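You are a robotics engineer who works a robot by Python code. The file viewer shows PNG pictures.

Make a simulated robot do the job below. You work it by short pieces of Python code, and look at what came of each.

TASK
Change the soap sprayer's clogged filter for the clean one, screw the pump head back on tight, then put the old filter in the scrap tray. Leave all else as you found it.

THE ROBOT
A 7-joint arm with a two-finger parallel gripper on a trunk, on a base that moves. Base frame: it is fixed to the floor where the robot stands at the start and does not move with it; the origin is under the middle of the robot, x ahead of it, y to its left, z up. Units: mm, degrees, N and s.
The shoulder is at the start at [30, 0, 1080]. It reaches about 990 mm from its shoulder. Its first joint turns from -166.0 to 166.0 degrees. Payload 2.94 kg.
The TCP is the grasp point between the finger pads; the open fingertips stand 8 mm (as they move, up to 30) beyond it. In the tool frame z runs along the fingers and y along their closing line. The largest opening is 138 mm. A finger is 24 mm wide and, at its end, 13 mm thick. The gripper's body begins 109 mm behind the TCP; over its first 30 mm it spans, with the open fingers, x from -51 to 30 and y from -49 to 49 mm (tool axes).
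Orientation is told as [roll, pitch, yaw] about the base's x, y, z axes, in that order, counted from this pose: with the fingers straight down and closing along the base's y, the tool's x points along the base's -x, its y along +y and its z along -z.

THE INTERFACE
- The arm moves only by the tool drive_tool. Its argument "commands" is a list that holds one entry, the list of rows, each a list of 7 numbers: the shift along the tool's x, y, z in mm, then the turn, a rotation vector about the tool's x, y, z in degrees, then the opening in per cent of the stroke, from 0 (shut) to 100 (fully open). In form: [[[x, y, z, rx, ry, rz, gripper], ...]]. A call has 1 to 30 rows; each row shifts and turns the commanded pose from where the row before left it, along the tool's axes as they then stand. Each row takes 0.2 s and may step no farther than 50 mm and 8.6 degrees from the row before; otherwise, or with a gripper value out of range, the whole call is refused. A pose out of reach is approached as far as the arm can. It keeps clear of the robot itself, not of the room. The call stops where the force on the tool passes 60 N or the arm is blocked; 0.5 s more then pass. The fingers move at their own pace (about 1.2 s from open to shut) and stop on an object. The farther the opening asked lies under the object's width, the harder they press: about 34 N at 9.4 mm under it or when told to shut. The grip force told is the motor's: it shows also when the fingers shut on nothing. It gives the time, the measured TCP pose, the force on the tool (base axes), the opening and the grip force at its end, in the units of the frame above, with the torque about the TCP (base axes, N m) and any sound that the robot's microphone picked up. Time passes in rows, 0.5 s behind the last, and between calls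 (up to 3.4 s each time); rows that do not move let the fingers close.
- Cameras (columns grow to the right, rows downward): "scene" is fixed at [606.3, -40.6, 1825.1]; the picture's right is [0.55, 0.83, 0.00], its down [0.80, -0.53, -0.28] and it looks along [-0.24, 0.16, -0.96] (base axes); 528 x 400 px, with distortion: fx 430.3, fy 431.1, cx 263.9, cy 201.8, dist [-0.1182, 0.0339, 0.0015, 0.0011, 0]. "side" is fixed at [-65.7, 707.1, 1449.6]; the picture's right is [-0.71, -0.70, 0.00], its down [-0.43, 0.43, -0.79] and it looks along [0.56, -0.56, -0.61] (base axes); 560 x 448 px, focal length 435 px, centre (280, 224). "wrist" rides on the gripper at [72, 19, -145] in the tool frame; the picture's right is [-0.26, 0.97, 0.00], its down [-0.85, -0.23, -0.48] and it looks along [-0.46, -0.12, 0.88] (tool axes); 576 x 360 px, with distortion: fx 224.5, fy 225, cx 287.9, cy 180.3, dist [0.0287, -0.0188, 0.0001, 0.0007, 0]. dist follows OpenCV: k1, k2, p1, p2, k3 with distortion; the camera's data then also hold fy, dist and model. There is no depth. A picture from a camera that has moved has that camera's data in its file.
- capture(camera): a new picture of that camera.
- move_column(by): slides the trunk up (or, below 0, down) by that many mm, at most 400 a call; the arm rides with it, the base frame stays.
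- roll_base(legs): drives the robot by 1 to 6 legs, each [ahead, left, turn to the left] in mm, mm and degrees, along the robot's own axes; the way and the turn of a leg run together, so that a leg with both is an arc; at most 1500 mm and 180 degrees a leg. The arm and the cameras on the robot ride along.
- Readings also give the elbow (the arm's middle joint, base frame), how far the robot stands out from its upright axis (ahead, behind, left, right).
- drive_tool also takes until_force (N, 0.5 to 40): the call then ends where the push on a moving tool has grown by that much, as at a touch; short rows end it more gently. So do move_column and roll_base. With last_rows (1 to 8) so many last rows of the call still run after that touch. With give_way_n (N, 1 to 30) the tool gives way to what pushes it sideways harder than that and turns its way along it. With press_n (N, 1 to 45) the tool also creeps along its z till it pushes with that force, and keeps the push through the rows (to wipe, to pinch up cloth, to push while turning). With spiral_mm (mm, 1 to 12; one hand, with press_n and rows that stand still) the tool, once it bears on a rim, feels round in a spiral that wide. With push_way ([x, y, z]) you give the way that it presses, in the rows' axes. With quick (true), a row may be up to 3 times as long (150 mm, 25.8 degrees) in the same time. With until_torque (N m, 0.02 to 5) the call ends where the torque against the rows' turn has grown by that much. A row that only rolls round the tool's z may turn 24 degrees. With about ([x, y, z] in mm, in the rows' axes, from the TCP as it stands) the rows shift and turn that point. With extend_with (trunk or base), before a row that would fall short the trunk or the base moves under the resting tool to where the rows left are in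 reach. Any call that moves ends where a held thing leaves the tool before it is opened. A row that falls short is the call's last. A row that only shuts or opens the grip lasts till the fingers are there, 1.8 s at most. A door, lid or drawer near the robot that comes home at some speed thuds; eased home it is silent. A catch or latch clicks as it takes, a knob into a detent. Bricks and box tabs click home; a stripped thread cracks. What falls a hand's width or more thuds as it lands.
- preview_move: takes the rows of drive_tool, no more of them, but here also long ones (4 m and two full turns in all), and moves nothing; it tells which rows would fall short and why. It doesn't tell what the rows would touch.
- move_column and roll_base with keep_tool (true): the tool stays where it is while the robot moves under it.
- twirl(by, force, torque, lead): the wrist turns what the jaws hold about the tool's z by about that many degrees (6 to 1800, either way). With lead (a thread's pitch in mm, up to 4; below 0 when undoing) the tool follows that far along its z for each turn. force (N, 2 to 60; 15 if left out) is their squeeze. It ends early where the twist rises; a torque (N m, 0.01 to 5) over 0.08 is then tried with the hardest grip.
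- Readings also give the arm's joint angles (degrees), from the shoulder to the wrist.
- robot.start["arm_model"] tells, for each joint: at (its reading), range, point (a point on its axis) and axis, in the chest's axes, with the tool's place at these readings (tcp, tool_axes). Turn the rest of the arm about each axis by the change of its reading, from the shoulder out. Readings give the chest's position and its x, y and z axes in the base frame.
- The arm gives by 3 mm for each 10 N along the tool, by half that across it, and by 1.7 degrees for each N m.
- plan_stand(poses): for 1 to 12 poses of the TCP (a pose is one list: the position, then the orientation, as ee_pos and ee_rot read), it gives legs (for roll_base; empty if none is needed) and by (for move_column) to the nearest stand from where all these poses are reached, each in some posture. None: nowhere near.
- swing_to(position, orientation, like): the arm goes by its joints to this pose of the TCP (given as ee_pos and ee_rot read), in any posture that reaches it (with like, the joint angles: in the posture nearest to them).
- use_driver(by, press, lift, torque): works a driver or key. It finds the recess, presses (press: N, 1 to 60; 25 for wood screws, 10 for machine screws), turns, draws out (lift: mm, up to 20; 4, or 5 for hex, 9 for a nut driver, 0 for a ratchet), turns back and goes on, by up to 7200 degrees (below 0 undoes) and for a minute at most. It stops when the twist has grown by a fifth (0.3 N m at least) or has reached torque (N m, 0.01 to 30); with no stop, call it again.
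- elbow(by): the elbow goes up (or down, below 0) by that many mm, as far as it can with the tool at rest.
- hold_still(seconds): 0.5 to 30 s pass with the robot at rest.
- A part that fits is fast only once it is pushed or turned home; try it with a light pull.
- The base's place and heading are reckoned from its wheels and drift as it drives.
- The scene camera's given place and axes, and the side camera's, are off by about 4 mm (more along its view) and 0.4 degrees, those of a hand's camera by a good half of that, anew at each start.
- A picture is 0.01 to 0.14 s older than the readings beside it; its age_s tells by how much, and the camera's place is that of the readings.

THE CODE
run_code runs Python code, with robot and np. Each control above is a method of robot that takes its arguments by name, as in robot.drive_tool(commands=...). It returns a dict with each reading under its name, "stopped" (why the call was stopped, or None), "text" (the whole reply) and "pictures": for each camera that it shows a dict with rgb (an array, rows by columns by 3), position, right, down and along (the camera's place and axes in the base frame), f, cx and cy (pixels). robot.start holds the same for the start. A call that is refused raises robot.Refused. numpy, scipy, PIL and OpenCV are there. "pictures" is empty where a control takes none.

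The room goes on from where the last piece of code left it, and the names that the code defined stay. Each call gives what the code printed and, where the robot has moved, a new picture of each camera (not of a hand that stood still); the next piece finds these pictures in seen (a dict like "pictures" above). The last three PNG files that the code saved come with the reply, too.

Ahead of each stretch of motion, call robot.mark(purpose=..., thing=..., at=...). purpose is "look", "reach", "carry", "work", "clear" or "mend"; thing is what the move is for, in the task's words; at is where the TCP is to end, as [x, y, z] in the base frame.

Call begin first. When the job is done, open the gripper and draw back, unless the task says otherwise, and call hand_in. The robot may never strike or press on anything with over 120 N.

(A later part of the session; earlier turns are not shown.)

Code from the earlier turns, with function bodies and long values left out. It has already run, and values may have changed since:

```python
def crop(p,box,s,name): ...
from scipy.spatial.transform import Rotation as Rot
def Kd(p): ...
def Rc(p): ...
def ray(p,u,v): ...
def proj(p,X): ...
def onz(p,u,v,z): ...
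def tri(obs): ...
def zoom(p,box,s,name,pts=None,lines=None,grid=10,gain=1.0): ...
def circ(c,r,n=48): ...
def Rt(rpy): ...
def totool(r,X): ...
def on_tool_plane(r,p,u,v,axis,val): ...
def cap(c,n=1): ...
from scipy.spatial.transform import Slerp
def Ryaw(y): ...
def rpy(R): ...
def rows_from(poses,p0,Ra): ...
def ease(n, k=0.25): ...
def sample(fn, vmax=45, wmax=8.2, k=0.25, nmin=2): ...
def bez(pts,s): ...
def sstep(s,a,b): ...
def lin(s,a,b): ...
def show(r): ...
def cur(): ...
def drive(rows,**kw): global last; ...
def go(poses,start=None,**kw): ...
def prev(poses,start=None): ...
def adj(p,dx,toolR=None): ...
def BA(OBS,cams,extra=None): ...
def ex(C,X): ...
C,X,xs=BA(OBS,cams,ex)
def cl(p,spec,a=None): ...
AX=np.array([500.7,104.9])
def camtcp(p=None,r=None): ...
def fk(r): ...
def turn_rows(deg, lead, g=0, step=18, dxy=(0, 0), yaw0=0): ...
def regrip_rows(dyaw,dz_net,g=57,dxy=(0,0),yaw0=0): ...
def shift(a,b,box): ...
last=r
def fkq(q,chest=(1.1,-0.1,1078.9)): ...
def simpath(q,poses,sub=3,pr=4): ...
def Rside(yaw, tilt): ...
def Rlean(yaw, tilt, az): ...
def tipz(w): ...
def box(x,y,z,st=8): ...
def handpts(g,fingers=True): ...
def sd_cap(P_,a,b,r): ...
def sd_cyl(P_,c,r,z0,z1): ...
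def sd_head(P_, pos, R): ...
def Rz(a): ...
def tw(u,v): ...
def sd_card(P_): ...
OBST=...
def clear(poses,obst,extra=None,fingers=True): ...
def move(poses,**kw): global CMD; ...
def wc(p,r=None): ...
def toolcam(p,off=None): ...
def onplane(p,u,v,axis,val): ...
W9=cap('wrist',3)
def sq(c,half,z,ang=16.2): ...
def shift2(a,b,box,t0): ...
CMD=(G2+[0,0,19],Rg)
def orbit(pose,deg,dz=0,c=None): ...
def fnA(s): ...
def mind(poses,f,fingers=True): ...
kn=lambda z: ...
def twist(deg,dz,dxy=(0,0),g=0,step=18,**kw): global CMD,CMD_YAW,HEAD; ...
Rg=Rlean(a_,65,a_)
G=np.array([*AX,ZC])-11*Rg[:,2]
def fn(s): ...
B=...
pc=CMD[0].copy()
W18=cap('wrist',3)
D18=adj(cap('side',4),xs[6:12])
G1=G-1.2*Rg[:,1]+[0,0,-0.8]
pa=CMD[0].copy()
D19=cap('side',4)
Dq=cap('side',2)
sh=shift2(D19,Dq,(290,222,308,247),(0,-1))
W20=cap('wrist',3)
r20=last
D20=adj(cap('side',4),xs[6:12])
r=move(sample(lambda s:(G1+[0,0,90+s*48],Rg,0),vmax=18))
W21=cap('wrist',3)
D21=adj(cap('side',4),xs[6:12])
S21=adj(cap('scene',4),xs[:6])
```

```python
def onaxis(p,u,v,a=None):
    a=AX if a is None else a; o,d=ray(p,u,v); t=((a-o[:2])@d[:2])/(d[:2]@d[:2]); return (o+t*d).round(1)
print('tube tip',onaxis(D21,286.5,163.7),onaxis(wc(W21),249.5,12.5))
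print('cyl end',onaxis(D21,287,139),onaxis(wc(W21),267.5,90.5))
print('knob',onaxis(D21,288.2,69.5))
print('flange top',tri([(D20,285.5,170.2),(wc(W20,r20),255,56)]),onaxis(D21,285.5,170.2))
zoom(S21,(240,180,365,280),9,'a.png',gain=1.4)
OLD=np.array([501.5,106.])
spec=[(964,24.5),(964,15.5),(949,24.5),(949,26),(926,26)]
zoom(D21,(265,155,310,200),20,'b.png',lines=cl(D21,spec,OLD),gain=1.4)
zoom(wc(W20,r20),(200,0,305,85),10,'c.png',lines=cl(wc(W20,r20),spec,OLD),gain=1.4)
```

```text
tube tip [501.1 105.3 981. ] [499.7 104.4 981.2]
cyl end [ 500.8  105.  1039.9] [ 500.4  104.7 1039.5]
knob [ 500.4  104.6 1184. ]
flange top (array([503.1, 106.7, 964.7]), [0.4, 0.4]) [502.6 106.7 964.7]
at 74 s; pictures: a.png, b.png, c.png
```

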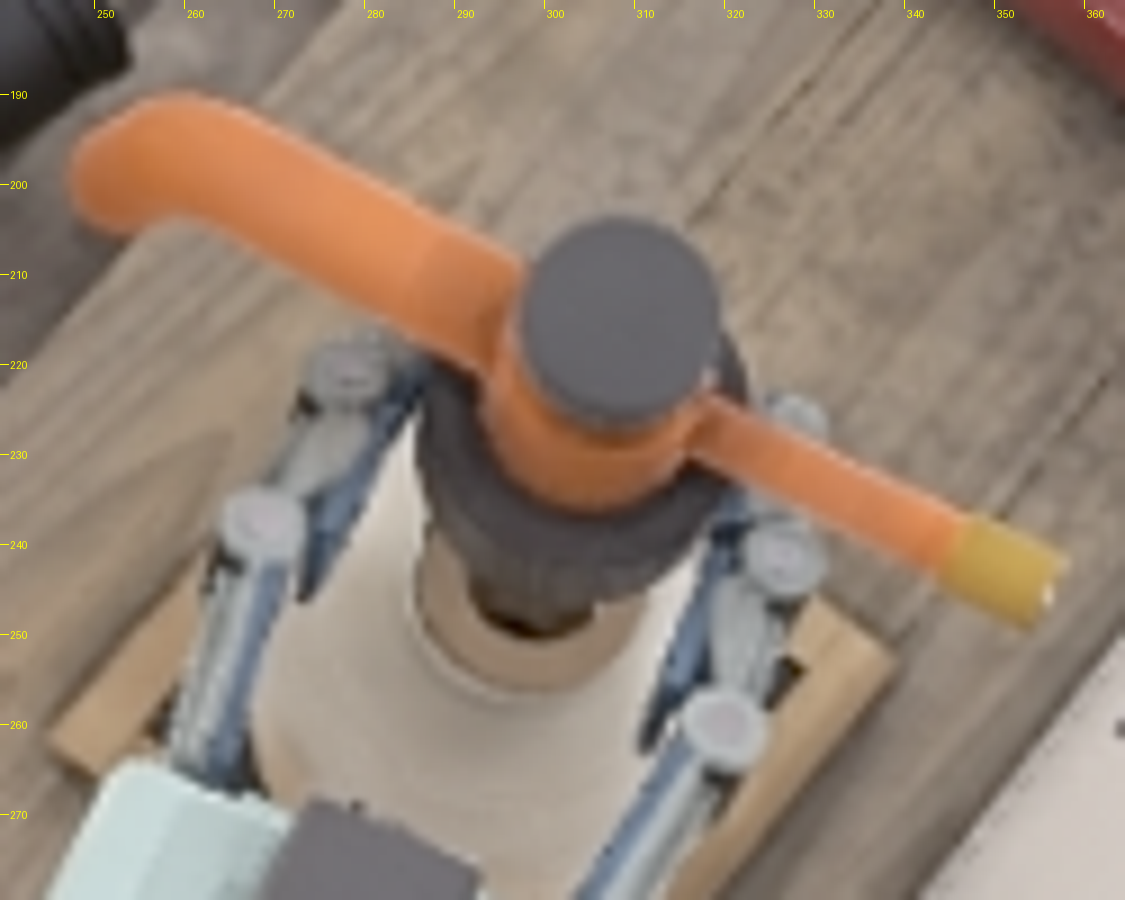

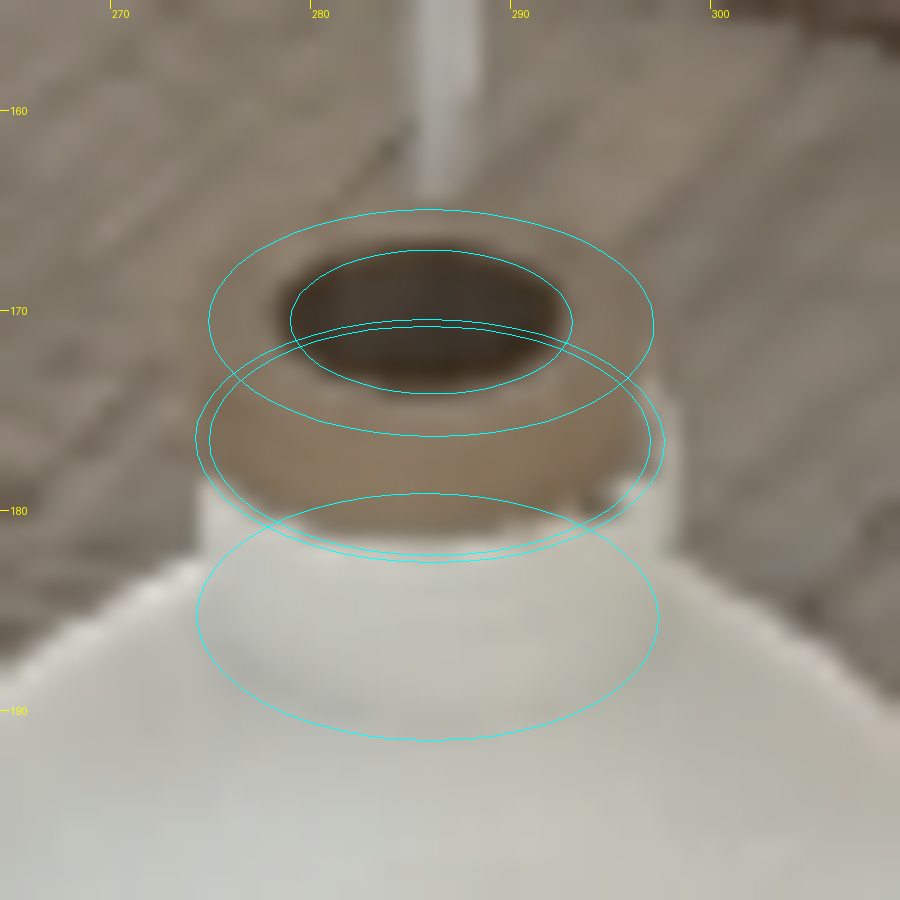

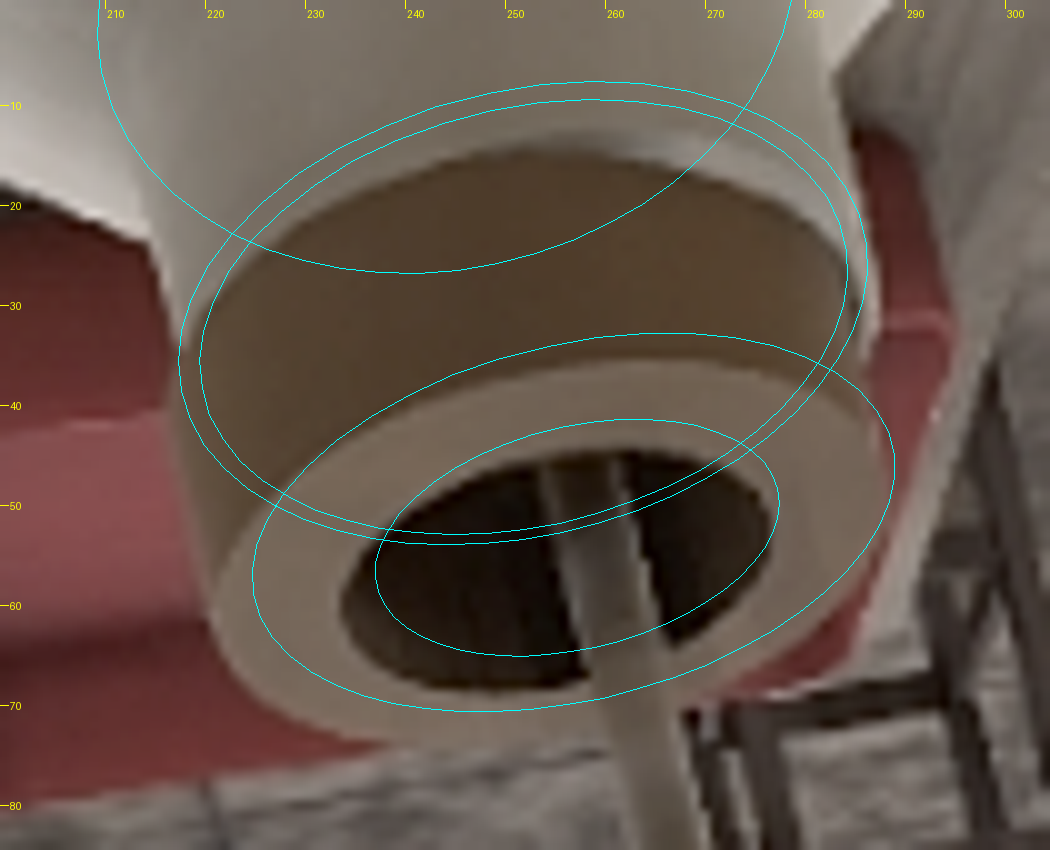

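```python
def capsule_pts(a,b,r,n=8,m=8):
    a=np.array(a,float);b=np.array(b,float);d=(b-a)/np.linalg.norm(b-a); e=np.cross(d,[0,1,0]);e/=np.linalg.norm(e);f=np.cross(d,e)
    t=np.linspace(0,2*np.pi,m,endpoint=False)
    return np.vstack([a+(b-a)*s+r*(np.outer(np.cos(t),e)+np.outer(np.sin(t),f)) for s in np.linspace(0,1,n)])
HP=np.vstack([capsule_pts((0,0,-19.5),(0,0,19.5),30.3,3,36),capsule_pts((0,0,19),(0,0,64),20,3,16),capsule_pts((0,0,72),(0,0,85),17.5,2,24),capsule_pts((0,0,-59),(0,0,-19),12,3),capsule_pts((0,0,-118),(0,0,-59),3.5,5),
  capsule_pts((20,0,52),(88,0,52),10.5,5,16),capsule_pts((90,0,50),(104,0,0),10.5,5,16),capsule_pts((-20,0,46),(-88,0,54),7,5)])
Hc=np.array([0,0,11.]); HR=Rg.T@Rz(207.6)     # head origin and axes in the tool frame
HPt=HP@HR.T+Hc
def Rlie(kn_az,tilt,roll,side=+1):
    # head axes when lying: knob toward kn_az and dipping by tilt, handle to its left (side=+1) dipping by roll
    z=np.array([np.cos(np.radians(kn_az))*np.cos(np.radians(tilt)),np.sin(np.radians(kn_az))*np.cos(np.radians(tilt)),-np.sin(np.radians(tilt))])
    h=side*np.array([-np.sin(np.radians(kn_az)),np.cos(np.radians(kn_az)),0]); dn=np.cross(z,h)*(-side)
    x=h*np.cos(np.radians(roll))+dn*np.sin(np.radians(roll)); return np.c_[x,np.cross(z,x),z]
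RL=Rlie(162,1.5,9); print(RL.round(2))
Rt1=RL@HR.T; print(rpy(Rt1),Rt1.round(2))
h0=CMD[0]+Rg@Hc; h1=np.array([600,-120,797.])
sl=Slerp([0,1],Rot.from_matrix([Rg,Rt1]))
def fnL(s):
    R=sl(lin(s,0.06,.88)).as_matrix(); h=bez([h0,h0+[25,-70,25],h1+[-10,10,250],h1+[0,0,90],h1],s); return (h-R@Hc,R,0)
PL=[fnL(s)[:2]+(44,) for s in np.linspace(0,1,60)]
ob=dict(OBST); clear(PL,ob,extra=HPt)
BL=sample(fnL,vmax=35,wmax=7); print(len(BL)); simpath(last['joint angles'],BL,pr=3); prev(BL,start=CMD)
print('lowest',(HP@RL.T)[:,2].min(), (handpts(44)@Rt1.T-Rt1@Hc)[:,2].min())
```

```text
[[-0.3  -0.07 -0.95]
 [-0.94 -0.14  0.31]
 [-0.16  0.99 -0.03]]
[ -5.1357557   26.41290893 159.83118023] [[ 0.84 -0.31  0.45]
 [-0.31 -0.95 -0.07]
 [ 0.44 -0.08 -0.89]]
clear {'bottle': (53.7, 0), 'neck': (10.7, 0), 'card': (193.7, 59), 'clean': (178.7, 45), 'table': (16.2, 59), 'wall': (80.1, 19)}
20
0 [ 510.   89. 1104.] [ 43.  67.  77.  65.   0. 101. -97.] elbow [ 299. -204. 1210.] wrist [ 640. -120. 1218.]
3 [ 526.   48. 1105.] [  41.   65.   76.   57.   -7.  108. -104.] elbow [ 301. -191. 1225.] wrist [ 647. -140. 1259.]
6 [ 551.  -13. 1079.] [  42.   60.   73.   55.  -20.  107. -119.] elbow [ 290. -187. 1248.] wrist [ 637. -154. 1295.]
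9 [ 572.  -65. 1026.] [  48.   56.   72.   68.  -32.   91. -131.] elbow [ 258. -207. 1270.] wrist [ 605. -153. 1281.]
12 [ 587. -100.  954.] [  56.   53.   70.   88.  -45.   66. -134.] elbow [ 221. -226. 1288.] wrist [ 554. -136. 1221.]
15 [ 594. -116.  875.] [  56.   48.   59.  108.  -70.   37. -119.] elbow [ 209. -216. 1308.] wrist [ 490. -107. 1126.]
18 [ 595. -119.  815.] [  49.   49.   46.  112.  -91.   26. -100.] elbow [ 237. -200. 1298.] wrist [ 474. -100. 1058.]
19 [ 595. -119.  807.] [ 48.  49.  45. 112. -93.  26. -98.] elbow [ 242. -200. 1295.] wrist [ 474. -101. 1049.]
every row is in reach
lowest -30.795454183390866 -23.514616205600017
at 74 s; pictures: scene, wrist, side
```

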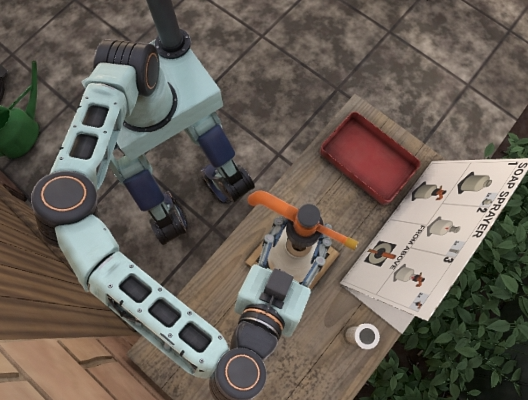

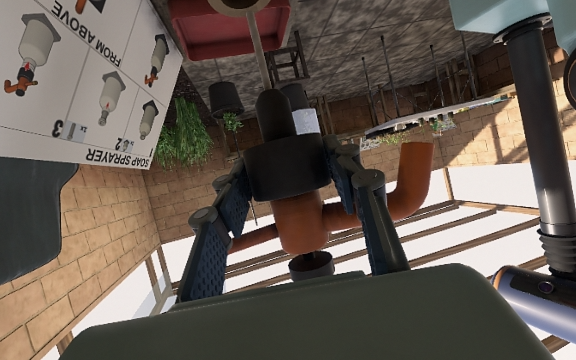

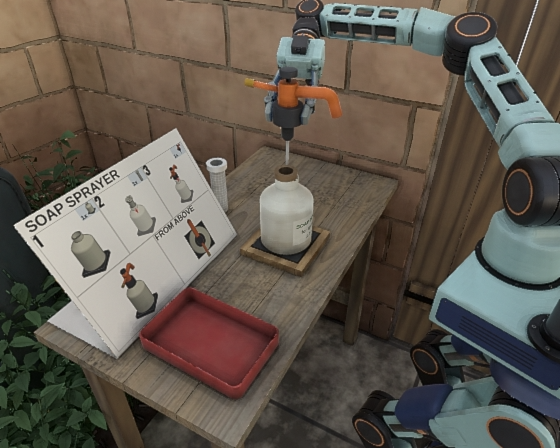

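```python
robot.mark(purpose='carry',thing='pump head',at=[595,-119,790])
r=move(BL)
pc=CMD[0].copy()
r=move([(pc+[0,0,-z],CMD[1],0) for z in (4,8,11,14,16,18,20,22,24)],until_force=3)
W22=cap('wrist',3); r22=last
zoom(W22,(150,0,450,300),4,'a.png',gain=1.5)
```

```text
{'stopped': None, 'time_s': 78.1, 'ee_pos': [596.1, -119.4, 808.4], 'ee_rot': [-5.4, 26.5, 159.9], 'ft_force': [0.0, 0.1, -0.7], 'wrist_torque': [0.0, -0.08, 0.0], 'opening': 60.8, 'grip_force': 32.9, 'joint angles': [52.8, 53.5, 51.7, 111.4, -95.2, 31.3, -99.5]}
    ["joints allow a turn about the tool's z of: [280.0, -70.0]"]
   cmd [ 595.1 -119.2  806.8] [ -5.1  26.4 159.8] elbow [234.1, -224.3, 1278.7]
{'stopped': "stopped in row 9: the force on the tool changed by as much as was asked; the commanded pose now lies on the row's line, as far along as the tool got", 'time_s': 80.4, 'ee_pos': [596.4, -118.9, 790.8], 'ee_rot': [-5.3, 26.5, 159.9], 'ft_force': [0.3, 0.7, 0.6], 'wrist_torque': [0.01, -0.04, 0.03], 'opening': 60.8, 'grip_force': 33.1, 'joint angles': [51.5, 55.3, 49.7, 111.1, -99.1, 30.6, -96.3]}
    ["joints allow a turn about the tool's z of: [300.0, -80.0]", "stopped in row 9: the force on the tool changed by as much as was asked; the commanded pose now lies on the row's line, as far along as the tool got"]
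   cmd [ 595.1 -119.2  806.8] [ -5.1  26.4 159.8] elbow [240.6, -222.8, 1265.2]
at 80 s; pictures: scene, wrist, side, a.png
```

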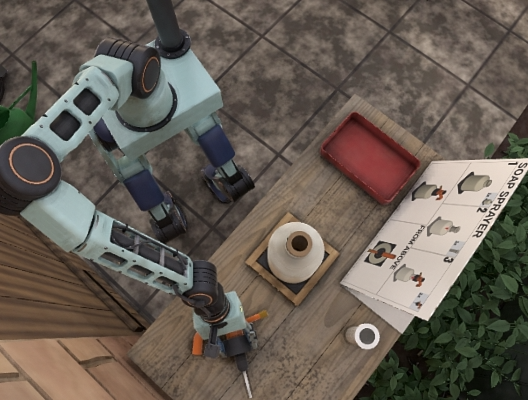

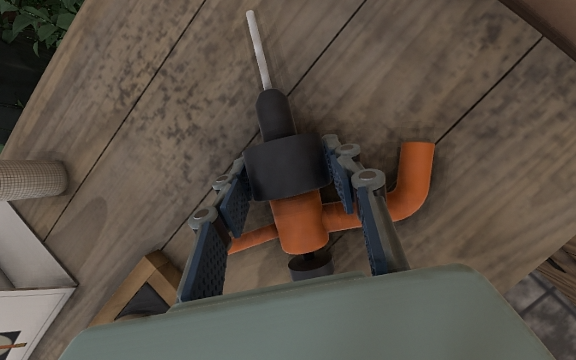

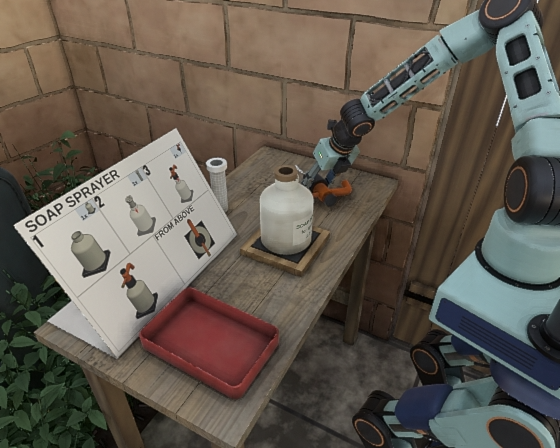

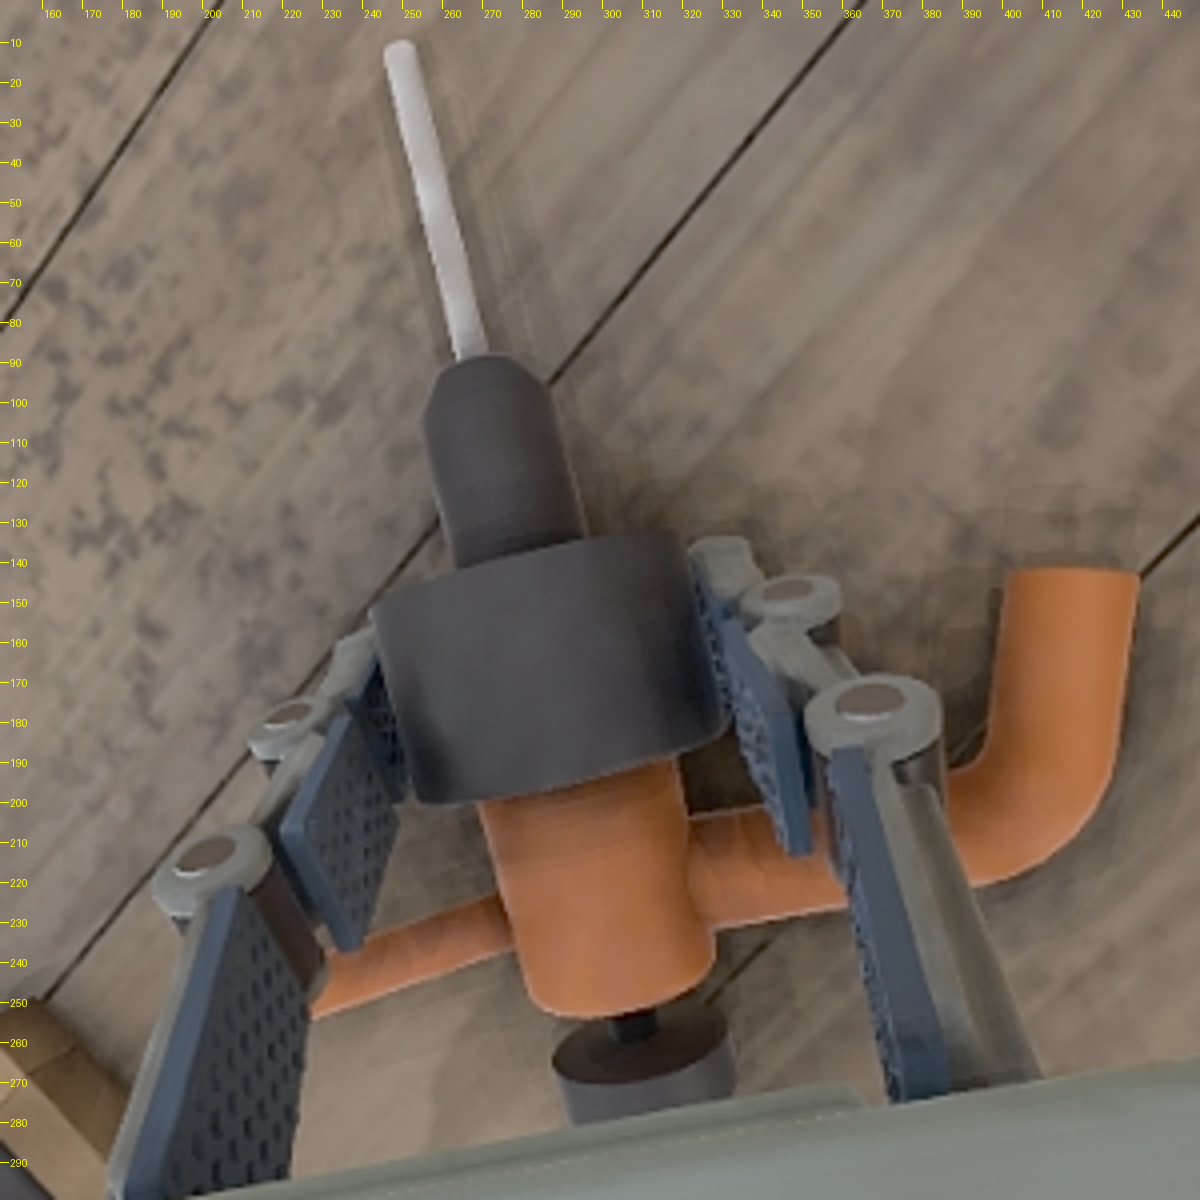

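```python
CMD=(np.array([pc[0],pc[1],788.9]),CMD[1]); LIE=CMD
S22=adj(cap('scene',5),xs[:6]); D22=adj(cap('side',5),xs[6:12])
robot.mark(purpose='clear',thing='pump head',at=[580,-116,830])
r=move([(CMD[0],CMD[1],57)])
W23=cap('wrist',3); r23=last
zoom(W23,(150,0,450,300),4,'a.png',gain=1.5)
zoom(S22,(270,215,330,275),16,'b.png',lines=cl(S22,[(965,25),(965,16)],np.array([502.8,106.8])),gain=1.3)
T9=toolcam(W9,np.zeros(6))
for n,(u,v) in (('R tip',(322,137)),('R pad base',(333,152)),('L tip (W22)',(243,156))): print(n,onplane(T9,u,v,0,11.5),onplane(T9,u,v,1,30.5*(1 if n[0]=='R' else -1)))
```

```text
{'stopped': None, 'time_s': 81.1, 'ee_pos': [596.4, -118.9, 790.7], 'ee_rot': [-5.3, 26.5, 159.9], 'ft_force': [0.4, 0.5, -0.9], 'wrist_torque': [-0.01, 0.0, 0.02], 'opening': 78.9, 'grip_force': 0.0, 'joint angles': [51.5, 55.3, 49.7, 111.1, -99.1, 30.6, -96.3]}
    ['mean force: [-0.04, 0.12, -0.21]', "joints allow a turn about the tool's z of: [300.0, -80.0]"]
   cmd [ 595.1 -119.2  788.9] [ -5.1  26.4 159.8] elbow [240.6, -222.8, 1265.2]
R tip [11.5 31.3 30.1] [15.5 30.5 18.5]
R pad base [11.5 34.  -4.7] [ 25.9  30.5 -38.1]
L tip (W22) [ 11.5 -36.9  33.7] [ 18.5 -30.5  13.2]
at 81 s; pictures: scene, wrist, side, a.png, b.png
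```

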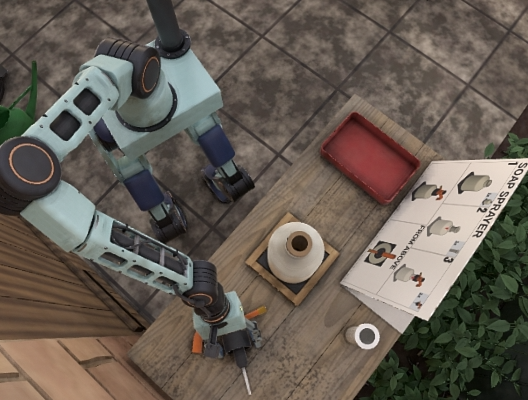

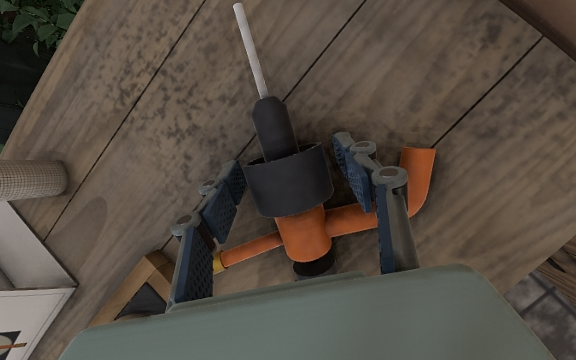

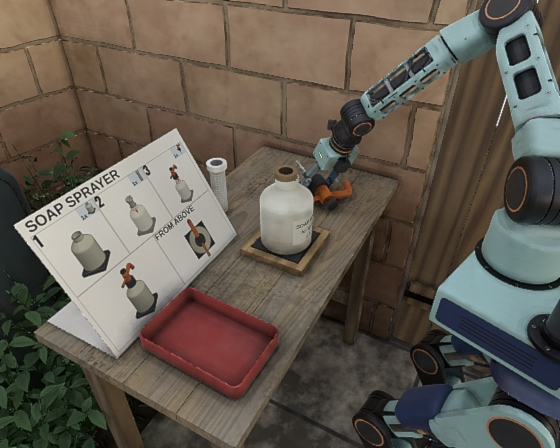

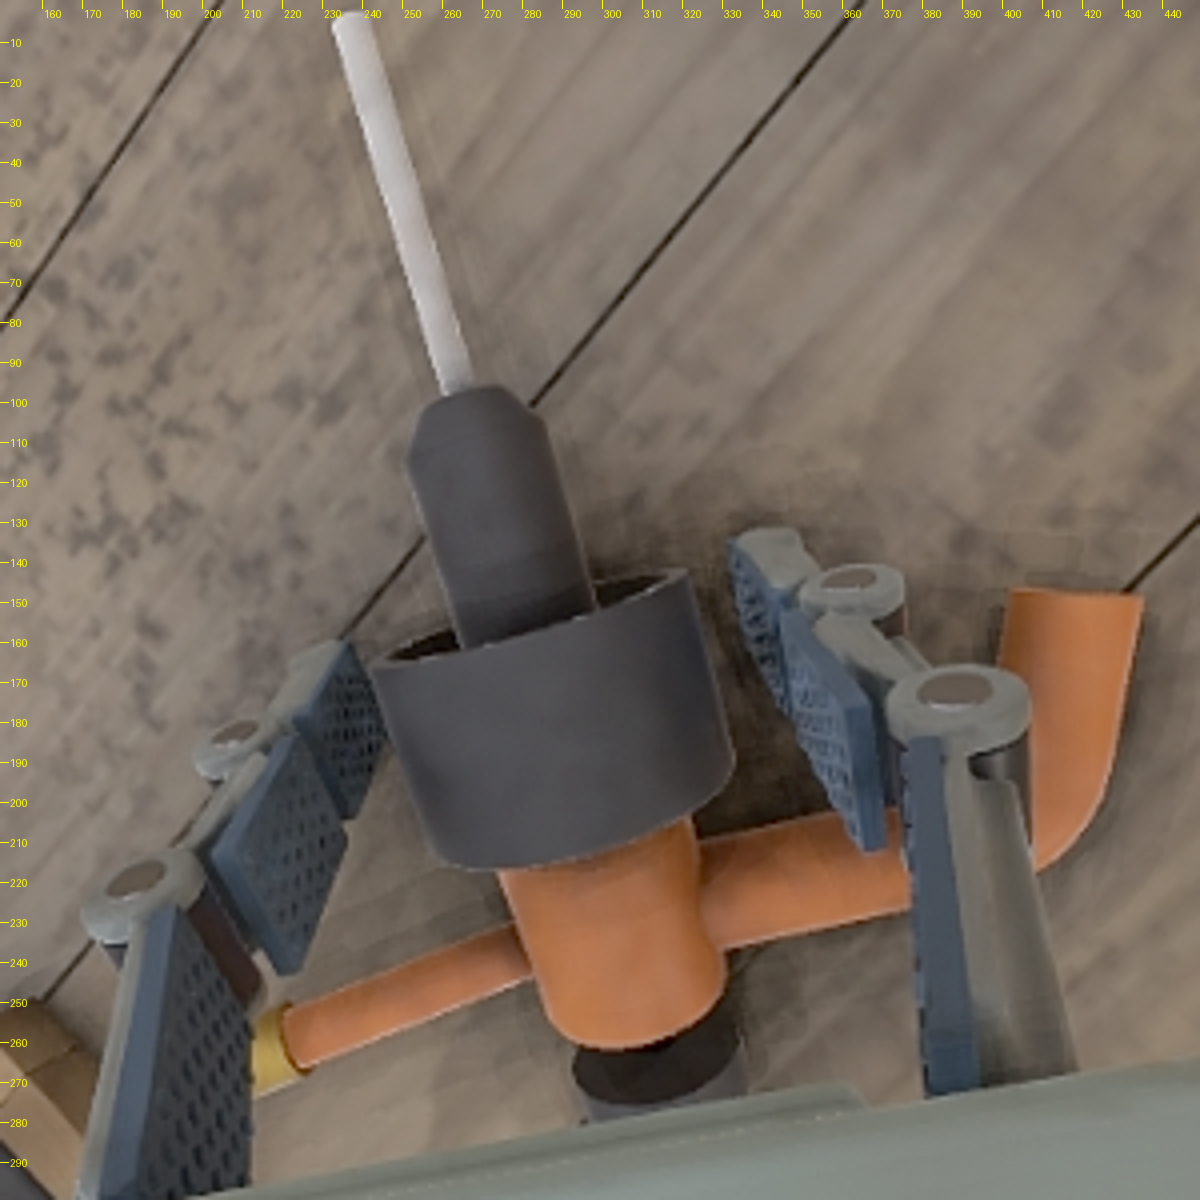

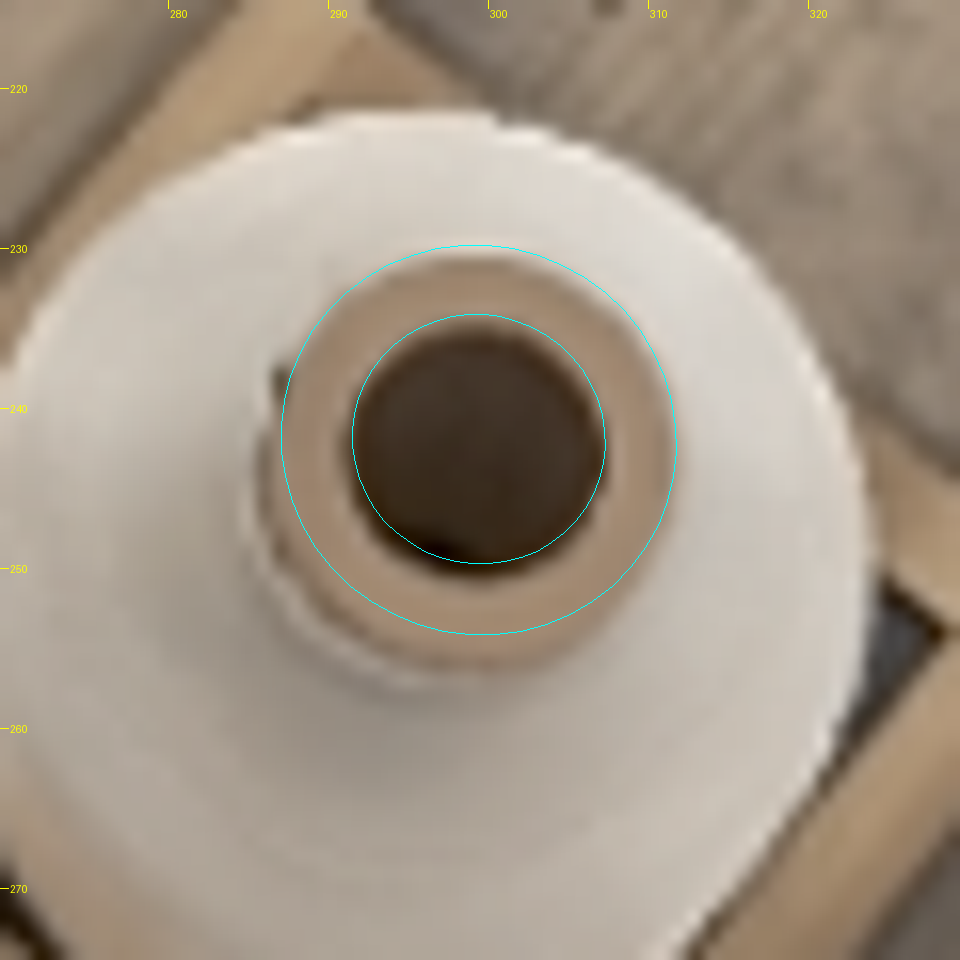

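```python
OLD=tri([(S22,299.1,242.6),(D20,285.4,170.2),(wc(W20,r20),255,56)]); print(OLD); OLD=OLD[0][:2]
RF=Rlean(165,15,-15); zF=RF[:,2]
GF=np.array([*OLD,953.2])-30*zF; print(GF)
pA,RA=CMD
sl=Slerp([0,1],Rot.from_matrix([RA,RF]))
def fnF(s):
    return (bez([pA,pA-130*RA[:,2],pA+[-70,20,330],GF+[5,-60,150],GF+[0,0,110],GF],s),sl(sstep(s,.1,.8)).as_matrix(),57-8*sstep(s,.3,.8))
RLs=Rlie(163.5,12,9); hL=np.array([596.5,-119,784.])
ob=dict(OBST); ob['neck']=lambda P_:sd_cyl(P_,OLD,26.5,900,965); ob['head']=lambda P_:sd_head(P_,hL,RLs)
clear([fnF(s) for s in np.linspace(0,1,100)],ob)
BF=sample(fnF,vmax=40); print(len(BF)); simpath(last['joint angles'],BF,pr=3); pv=prev(BF,start=CMD)
```

```text
(array([503.5, 106. , 964.6]), [0.5, 0.5, 0.6])
[496.         108.00961894 982.17777479]
clear {'bottle': (28.5, 99), 'neck': (7.6, 98), 'card': (179.2, 99), 'clean': (192.2, 0), 'table': (7.3, 0), 'wall': (137.6, 0), 'head': (8.8, 0)}
16
0 [ 590. -118.  799.] [ 52.  53.  50. 113. -98.  30. -96.] elbow [ 237. -223. 1276.] wrist [ 469. -100. 1041.]
3 [ 561. -109.  884.] [  59.   41.   59.  118.  -79.   31. -108.] elbow [ 183. -198. 1341.] wrist [ 441.  -90. 1127.]
6 [535. -77. 995.] [  72.   31.   79.  117.  -55.   43. -126.] elbow [ 123. -172. 1383.] wrist [ 425.  -59. 1243.]
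9 [ 5.13e+02 -1.00e+00  1.08e+03] [  70.   26.   91.  108.  -41.   61. -129.] elbow [ 119. -138. 1402.] wrist [ 428.   17. 1338.]
12 [ 497.   97. 1043.] [  48.   26.   80.  108.  -42.   62. -117.] elbow [ 166.  -99. 1399.] wrist [ 429.  115. 1306.]
15 [496. 108. 982.] [  40.   29.   72.  113.  -48.   55. -110.] elbow [ 194.  -95. 1387.] wrist [ 428.  126. 1245.]
every row is in reach
at 81 s; pictures: scene, wrist, side
```

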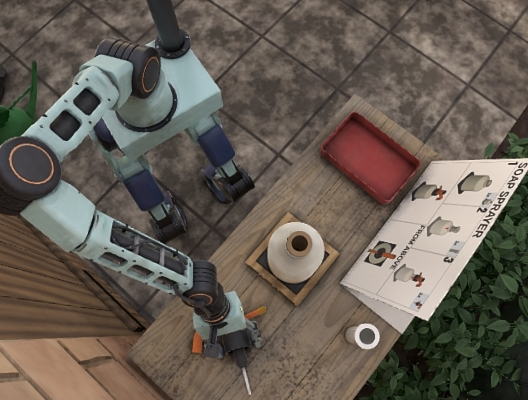

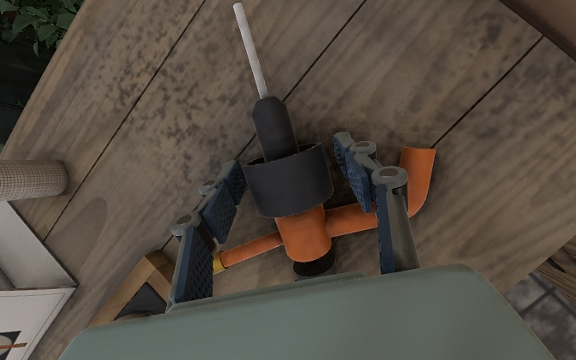

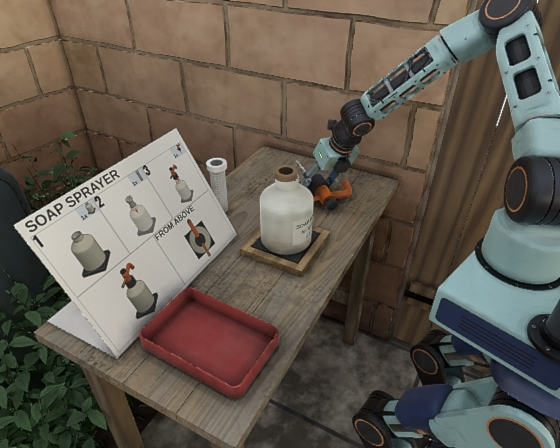

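```python
def fnF(s):
    return (bez([pA,pA-130*RA[:,2],pA+[-70,10,280],GF+[5,-60,115],GF+[0,0,90],GF],s),sl(sstep(s,.1,.8)).as_matrix(),57-7*sstep(s,.3,.8))
PP=[fnF(s) for s in np.linspace(0,1,100)]; clear(PP,ob); print(max(p[0][2] for p in PP))
if mind(PP,ob['neck'])>6 and mind(PP,ob['bottle'])>20:
    robot.mark(purpose='reach',thing='clogged filter',at=GF.round().tolist())
    r=move(sample(fnF,vmax=36))
    W24=cap('wrist',3); r24=last; D24=adj(cap('side',5),xs[6:12]); S24=adj(cap('scene',5),xs[:6])
    def tips(p,R,w,t): return [np.array([p+R@np.array([x,s*w/2,z]) for x,z in((12,t-30),(12,t),(-12,t),(-12,t-30))]) for s in(1,-1)]
    L=[proj(D24,q).tolist() for q in tips(np.array(last['ee_pos']),Rt(last['ee_rot']),last['opening'],27)]
    zoom(D24,(255,140,320,200),15,'a.png',lines=L,gain=1.4)
    T24=toolcam(W24,np.zeros(6))
    L=[proj(T24,q).tolist() for q in tips(np.zeros(3),np.eye(3),last['opening'],27)]+[proj(T24,(circ([*OLD,z],25)-last['ee_pos'])@Rt(last['ee_rot'])).tolist() for z in(965,951)]
    zoom(W24,(210,100,370,230),7,'b.png',lines=L,gain=1.4)
```

```text
clear {'bottle': (28.7, 99), 'neck': (8.1, 97), 'card': (179.0, 99), 'clean': (192.2, 0), 'table': (7.3, 0), 'wall': (137.6, 0), 'head': (8.8, 0)}
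1059.9757361003296
{'stopped': None, 'time_s': 84.9, 'ee_pos': [497.0, 108.2, 983.4], 'ee_rot': [0.2, 15.3, 165.2], 'ft_force': [0.6, 0.5, -0.5], 'wrist_torque': [0.02, 0.02, -0.02], 'opening': 69.0, 'grip_force': 0.0, 'joint angles': [40.5, 31.1, 73.9, 112.9, -50.6, 56.6, -108.2]}
    ["joints allow a turn about the tool's z of: [310.0, -70.0]"]
   cmd [496.  108.  982.2] [  0.  15. 165.] elbow [196.6, -102.5, 1381.5]
at 85 s; pictures: scene, wrist, side, a.png, b.png
```

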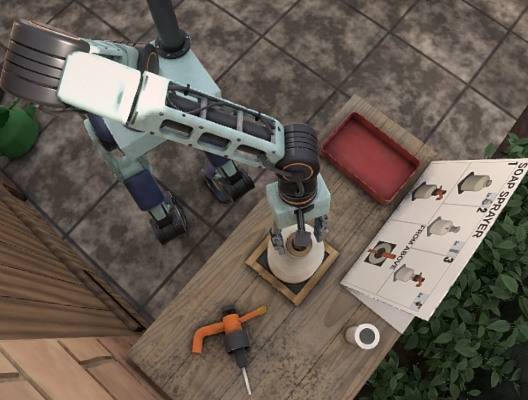

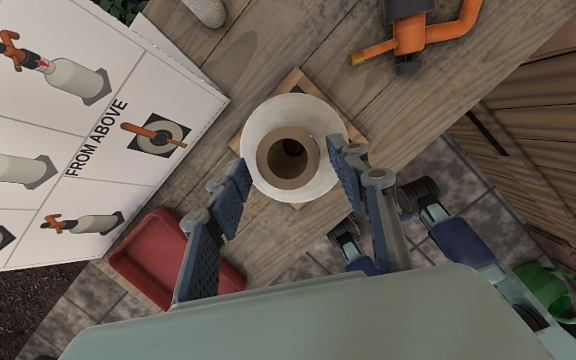

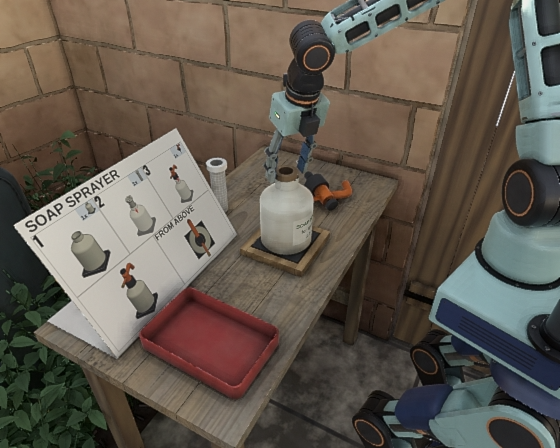

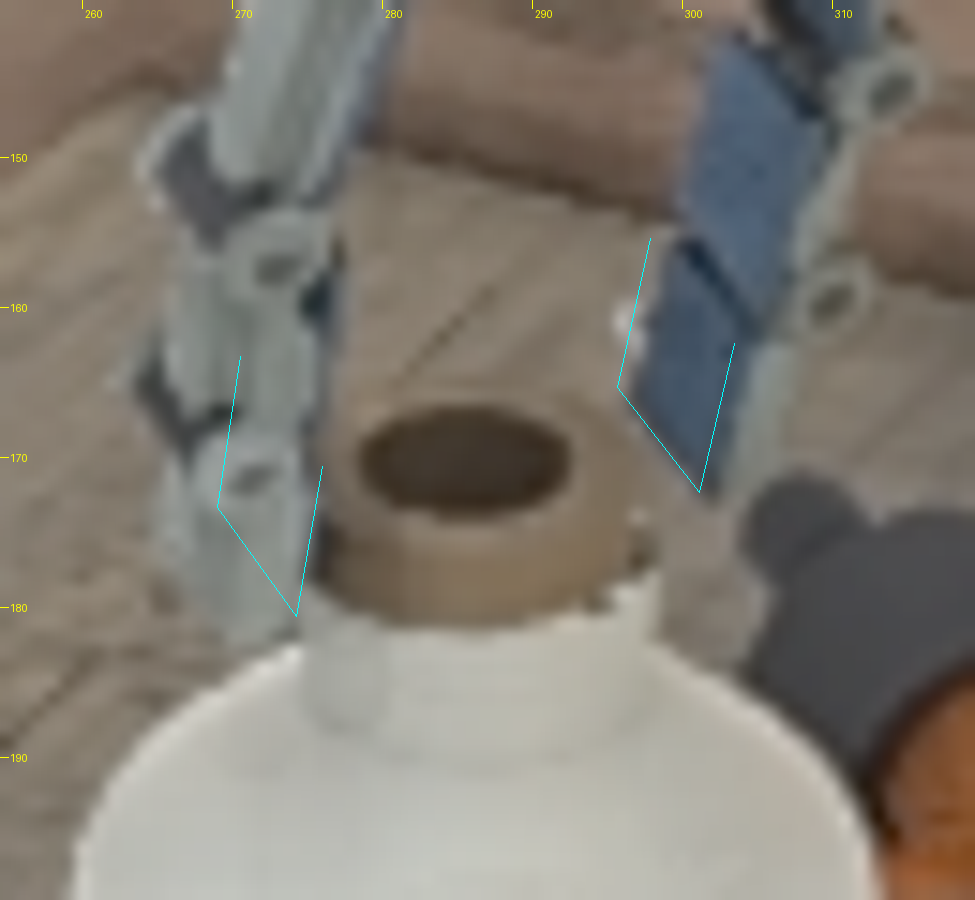

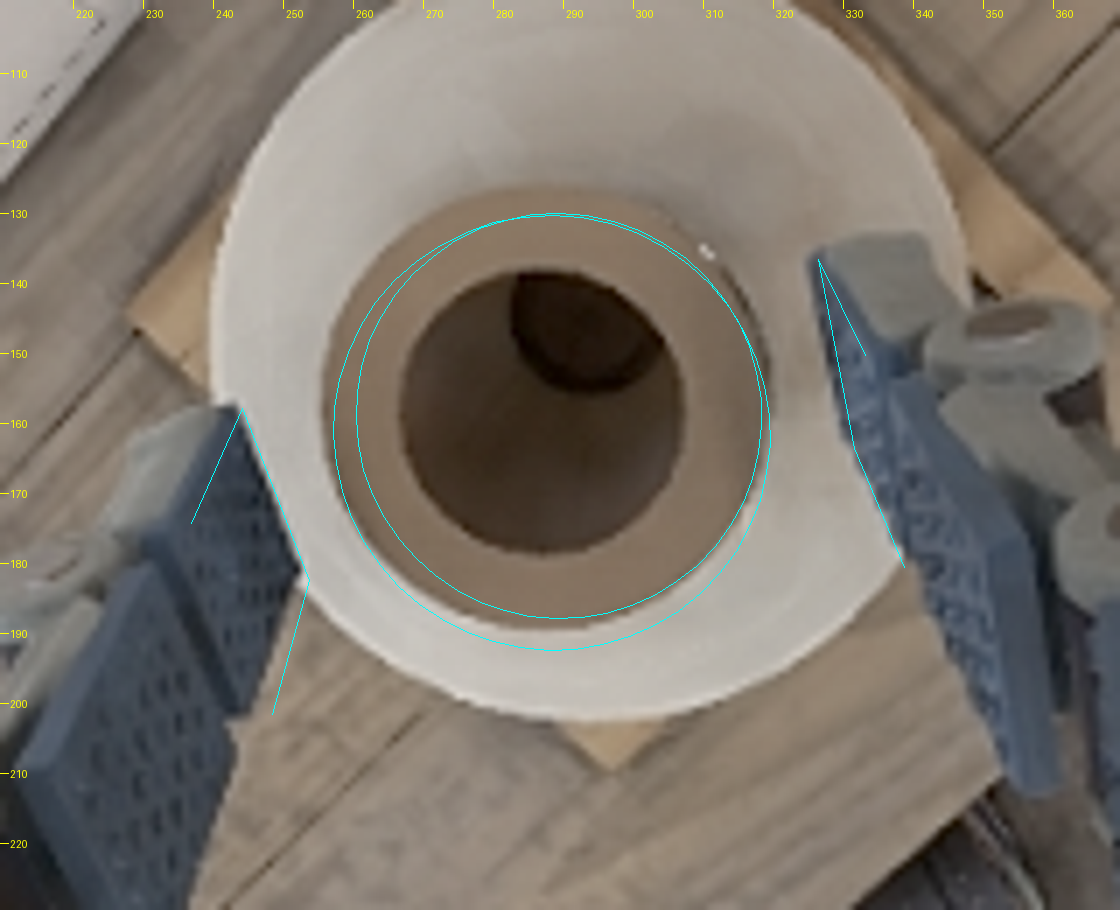

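```python
GF1=GF+[0,0,1.2]
r=move([(GF1,RF,40),(GF1,RF,31),(GF1,RF,31)])
W25=cap('wrist',3); r25=last; D25=cap('side',3)
robot.mark(purpose='carry',thing='clogged filter',at=[464,280,916])
r=move([(GF1+[-.4*min(z,4)/4*2,-.3*min(z,4)/4*2,z],RF,31) for z in (2,5,9,14,19)],until_force=4)
Dq=cap('side',3); print('label',shift2(D25,Dq,(290,222,308,247),(0,0)))
W26=cap('wrist',3); zoom(np.hstack([W25['rgb'][100:230,210:370],W26['rgb'][100:230,210:370]]),(0,0,320,130),4.5,'a.png',gain=1.4,grid=0)
zoom(Dq,(255,130,320,200),14,'b.png',gain=1.4)
```

```text
{'stopped': None, 'time_s': 86.1, 'ee_pos': [496.6, 108.5, 984.5], 'ee_rot': [0.1, 15.1, 165.0], 'ft_force': [-0.1, 0.5, -0.3], 'wrist_torque': [-0.04, 0.02, 0.02], 'opening': 52.0, 'grip_force': 29.4, 'joint angles': [40.6, 31.1, 74.1, 112.7, -50.2, 56.9, -108.6]}
    ['mean force: [-0.61, -0.23, -0.01]', "joints allow a turn about the tool's z of: [310.0, -70.0]"]
   cmd [496.  108.  983.4] [  0.  15. 165.] elbow [196.0, -101.6, 1381.8]
{'stopped': None, 'time_s': 87.5, 'ee_pos': [496.7, 108.0, 1003.4], 'ee_rot': [0.0, 15.1, 165.0], 'ft_force': [-0.2, 0.7, -0.3], 'wrist_torque': [0.0, 0.04, 0.05], 'opening': 52.0, 'grip_force': 29.8, 'joint angles': [42.9, 30.6, 77.2, 111.4, -48.8, 59.2, -110.2]}
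    ["joints allow a turn about the tool's z of: [310.0, -70.0]"]
   cmd [ 495.2  107.4 1002.4] [  0.  15. 165.] elbow [192.4, -100.8, 1388.4]
label [-0.04  0.02]
at 87 s; pictures: scene, wrist, side, a.png, b.png
```

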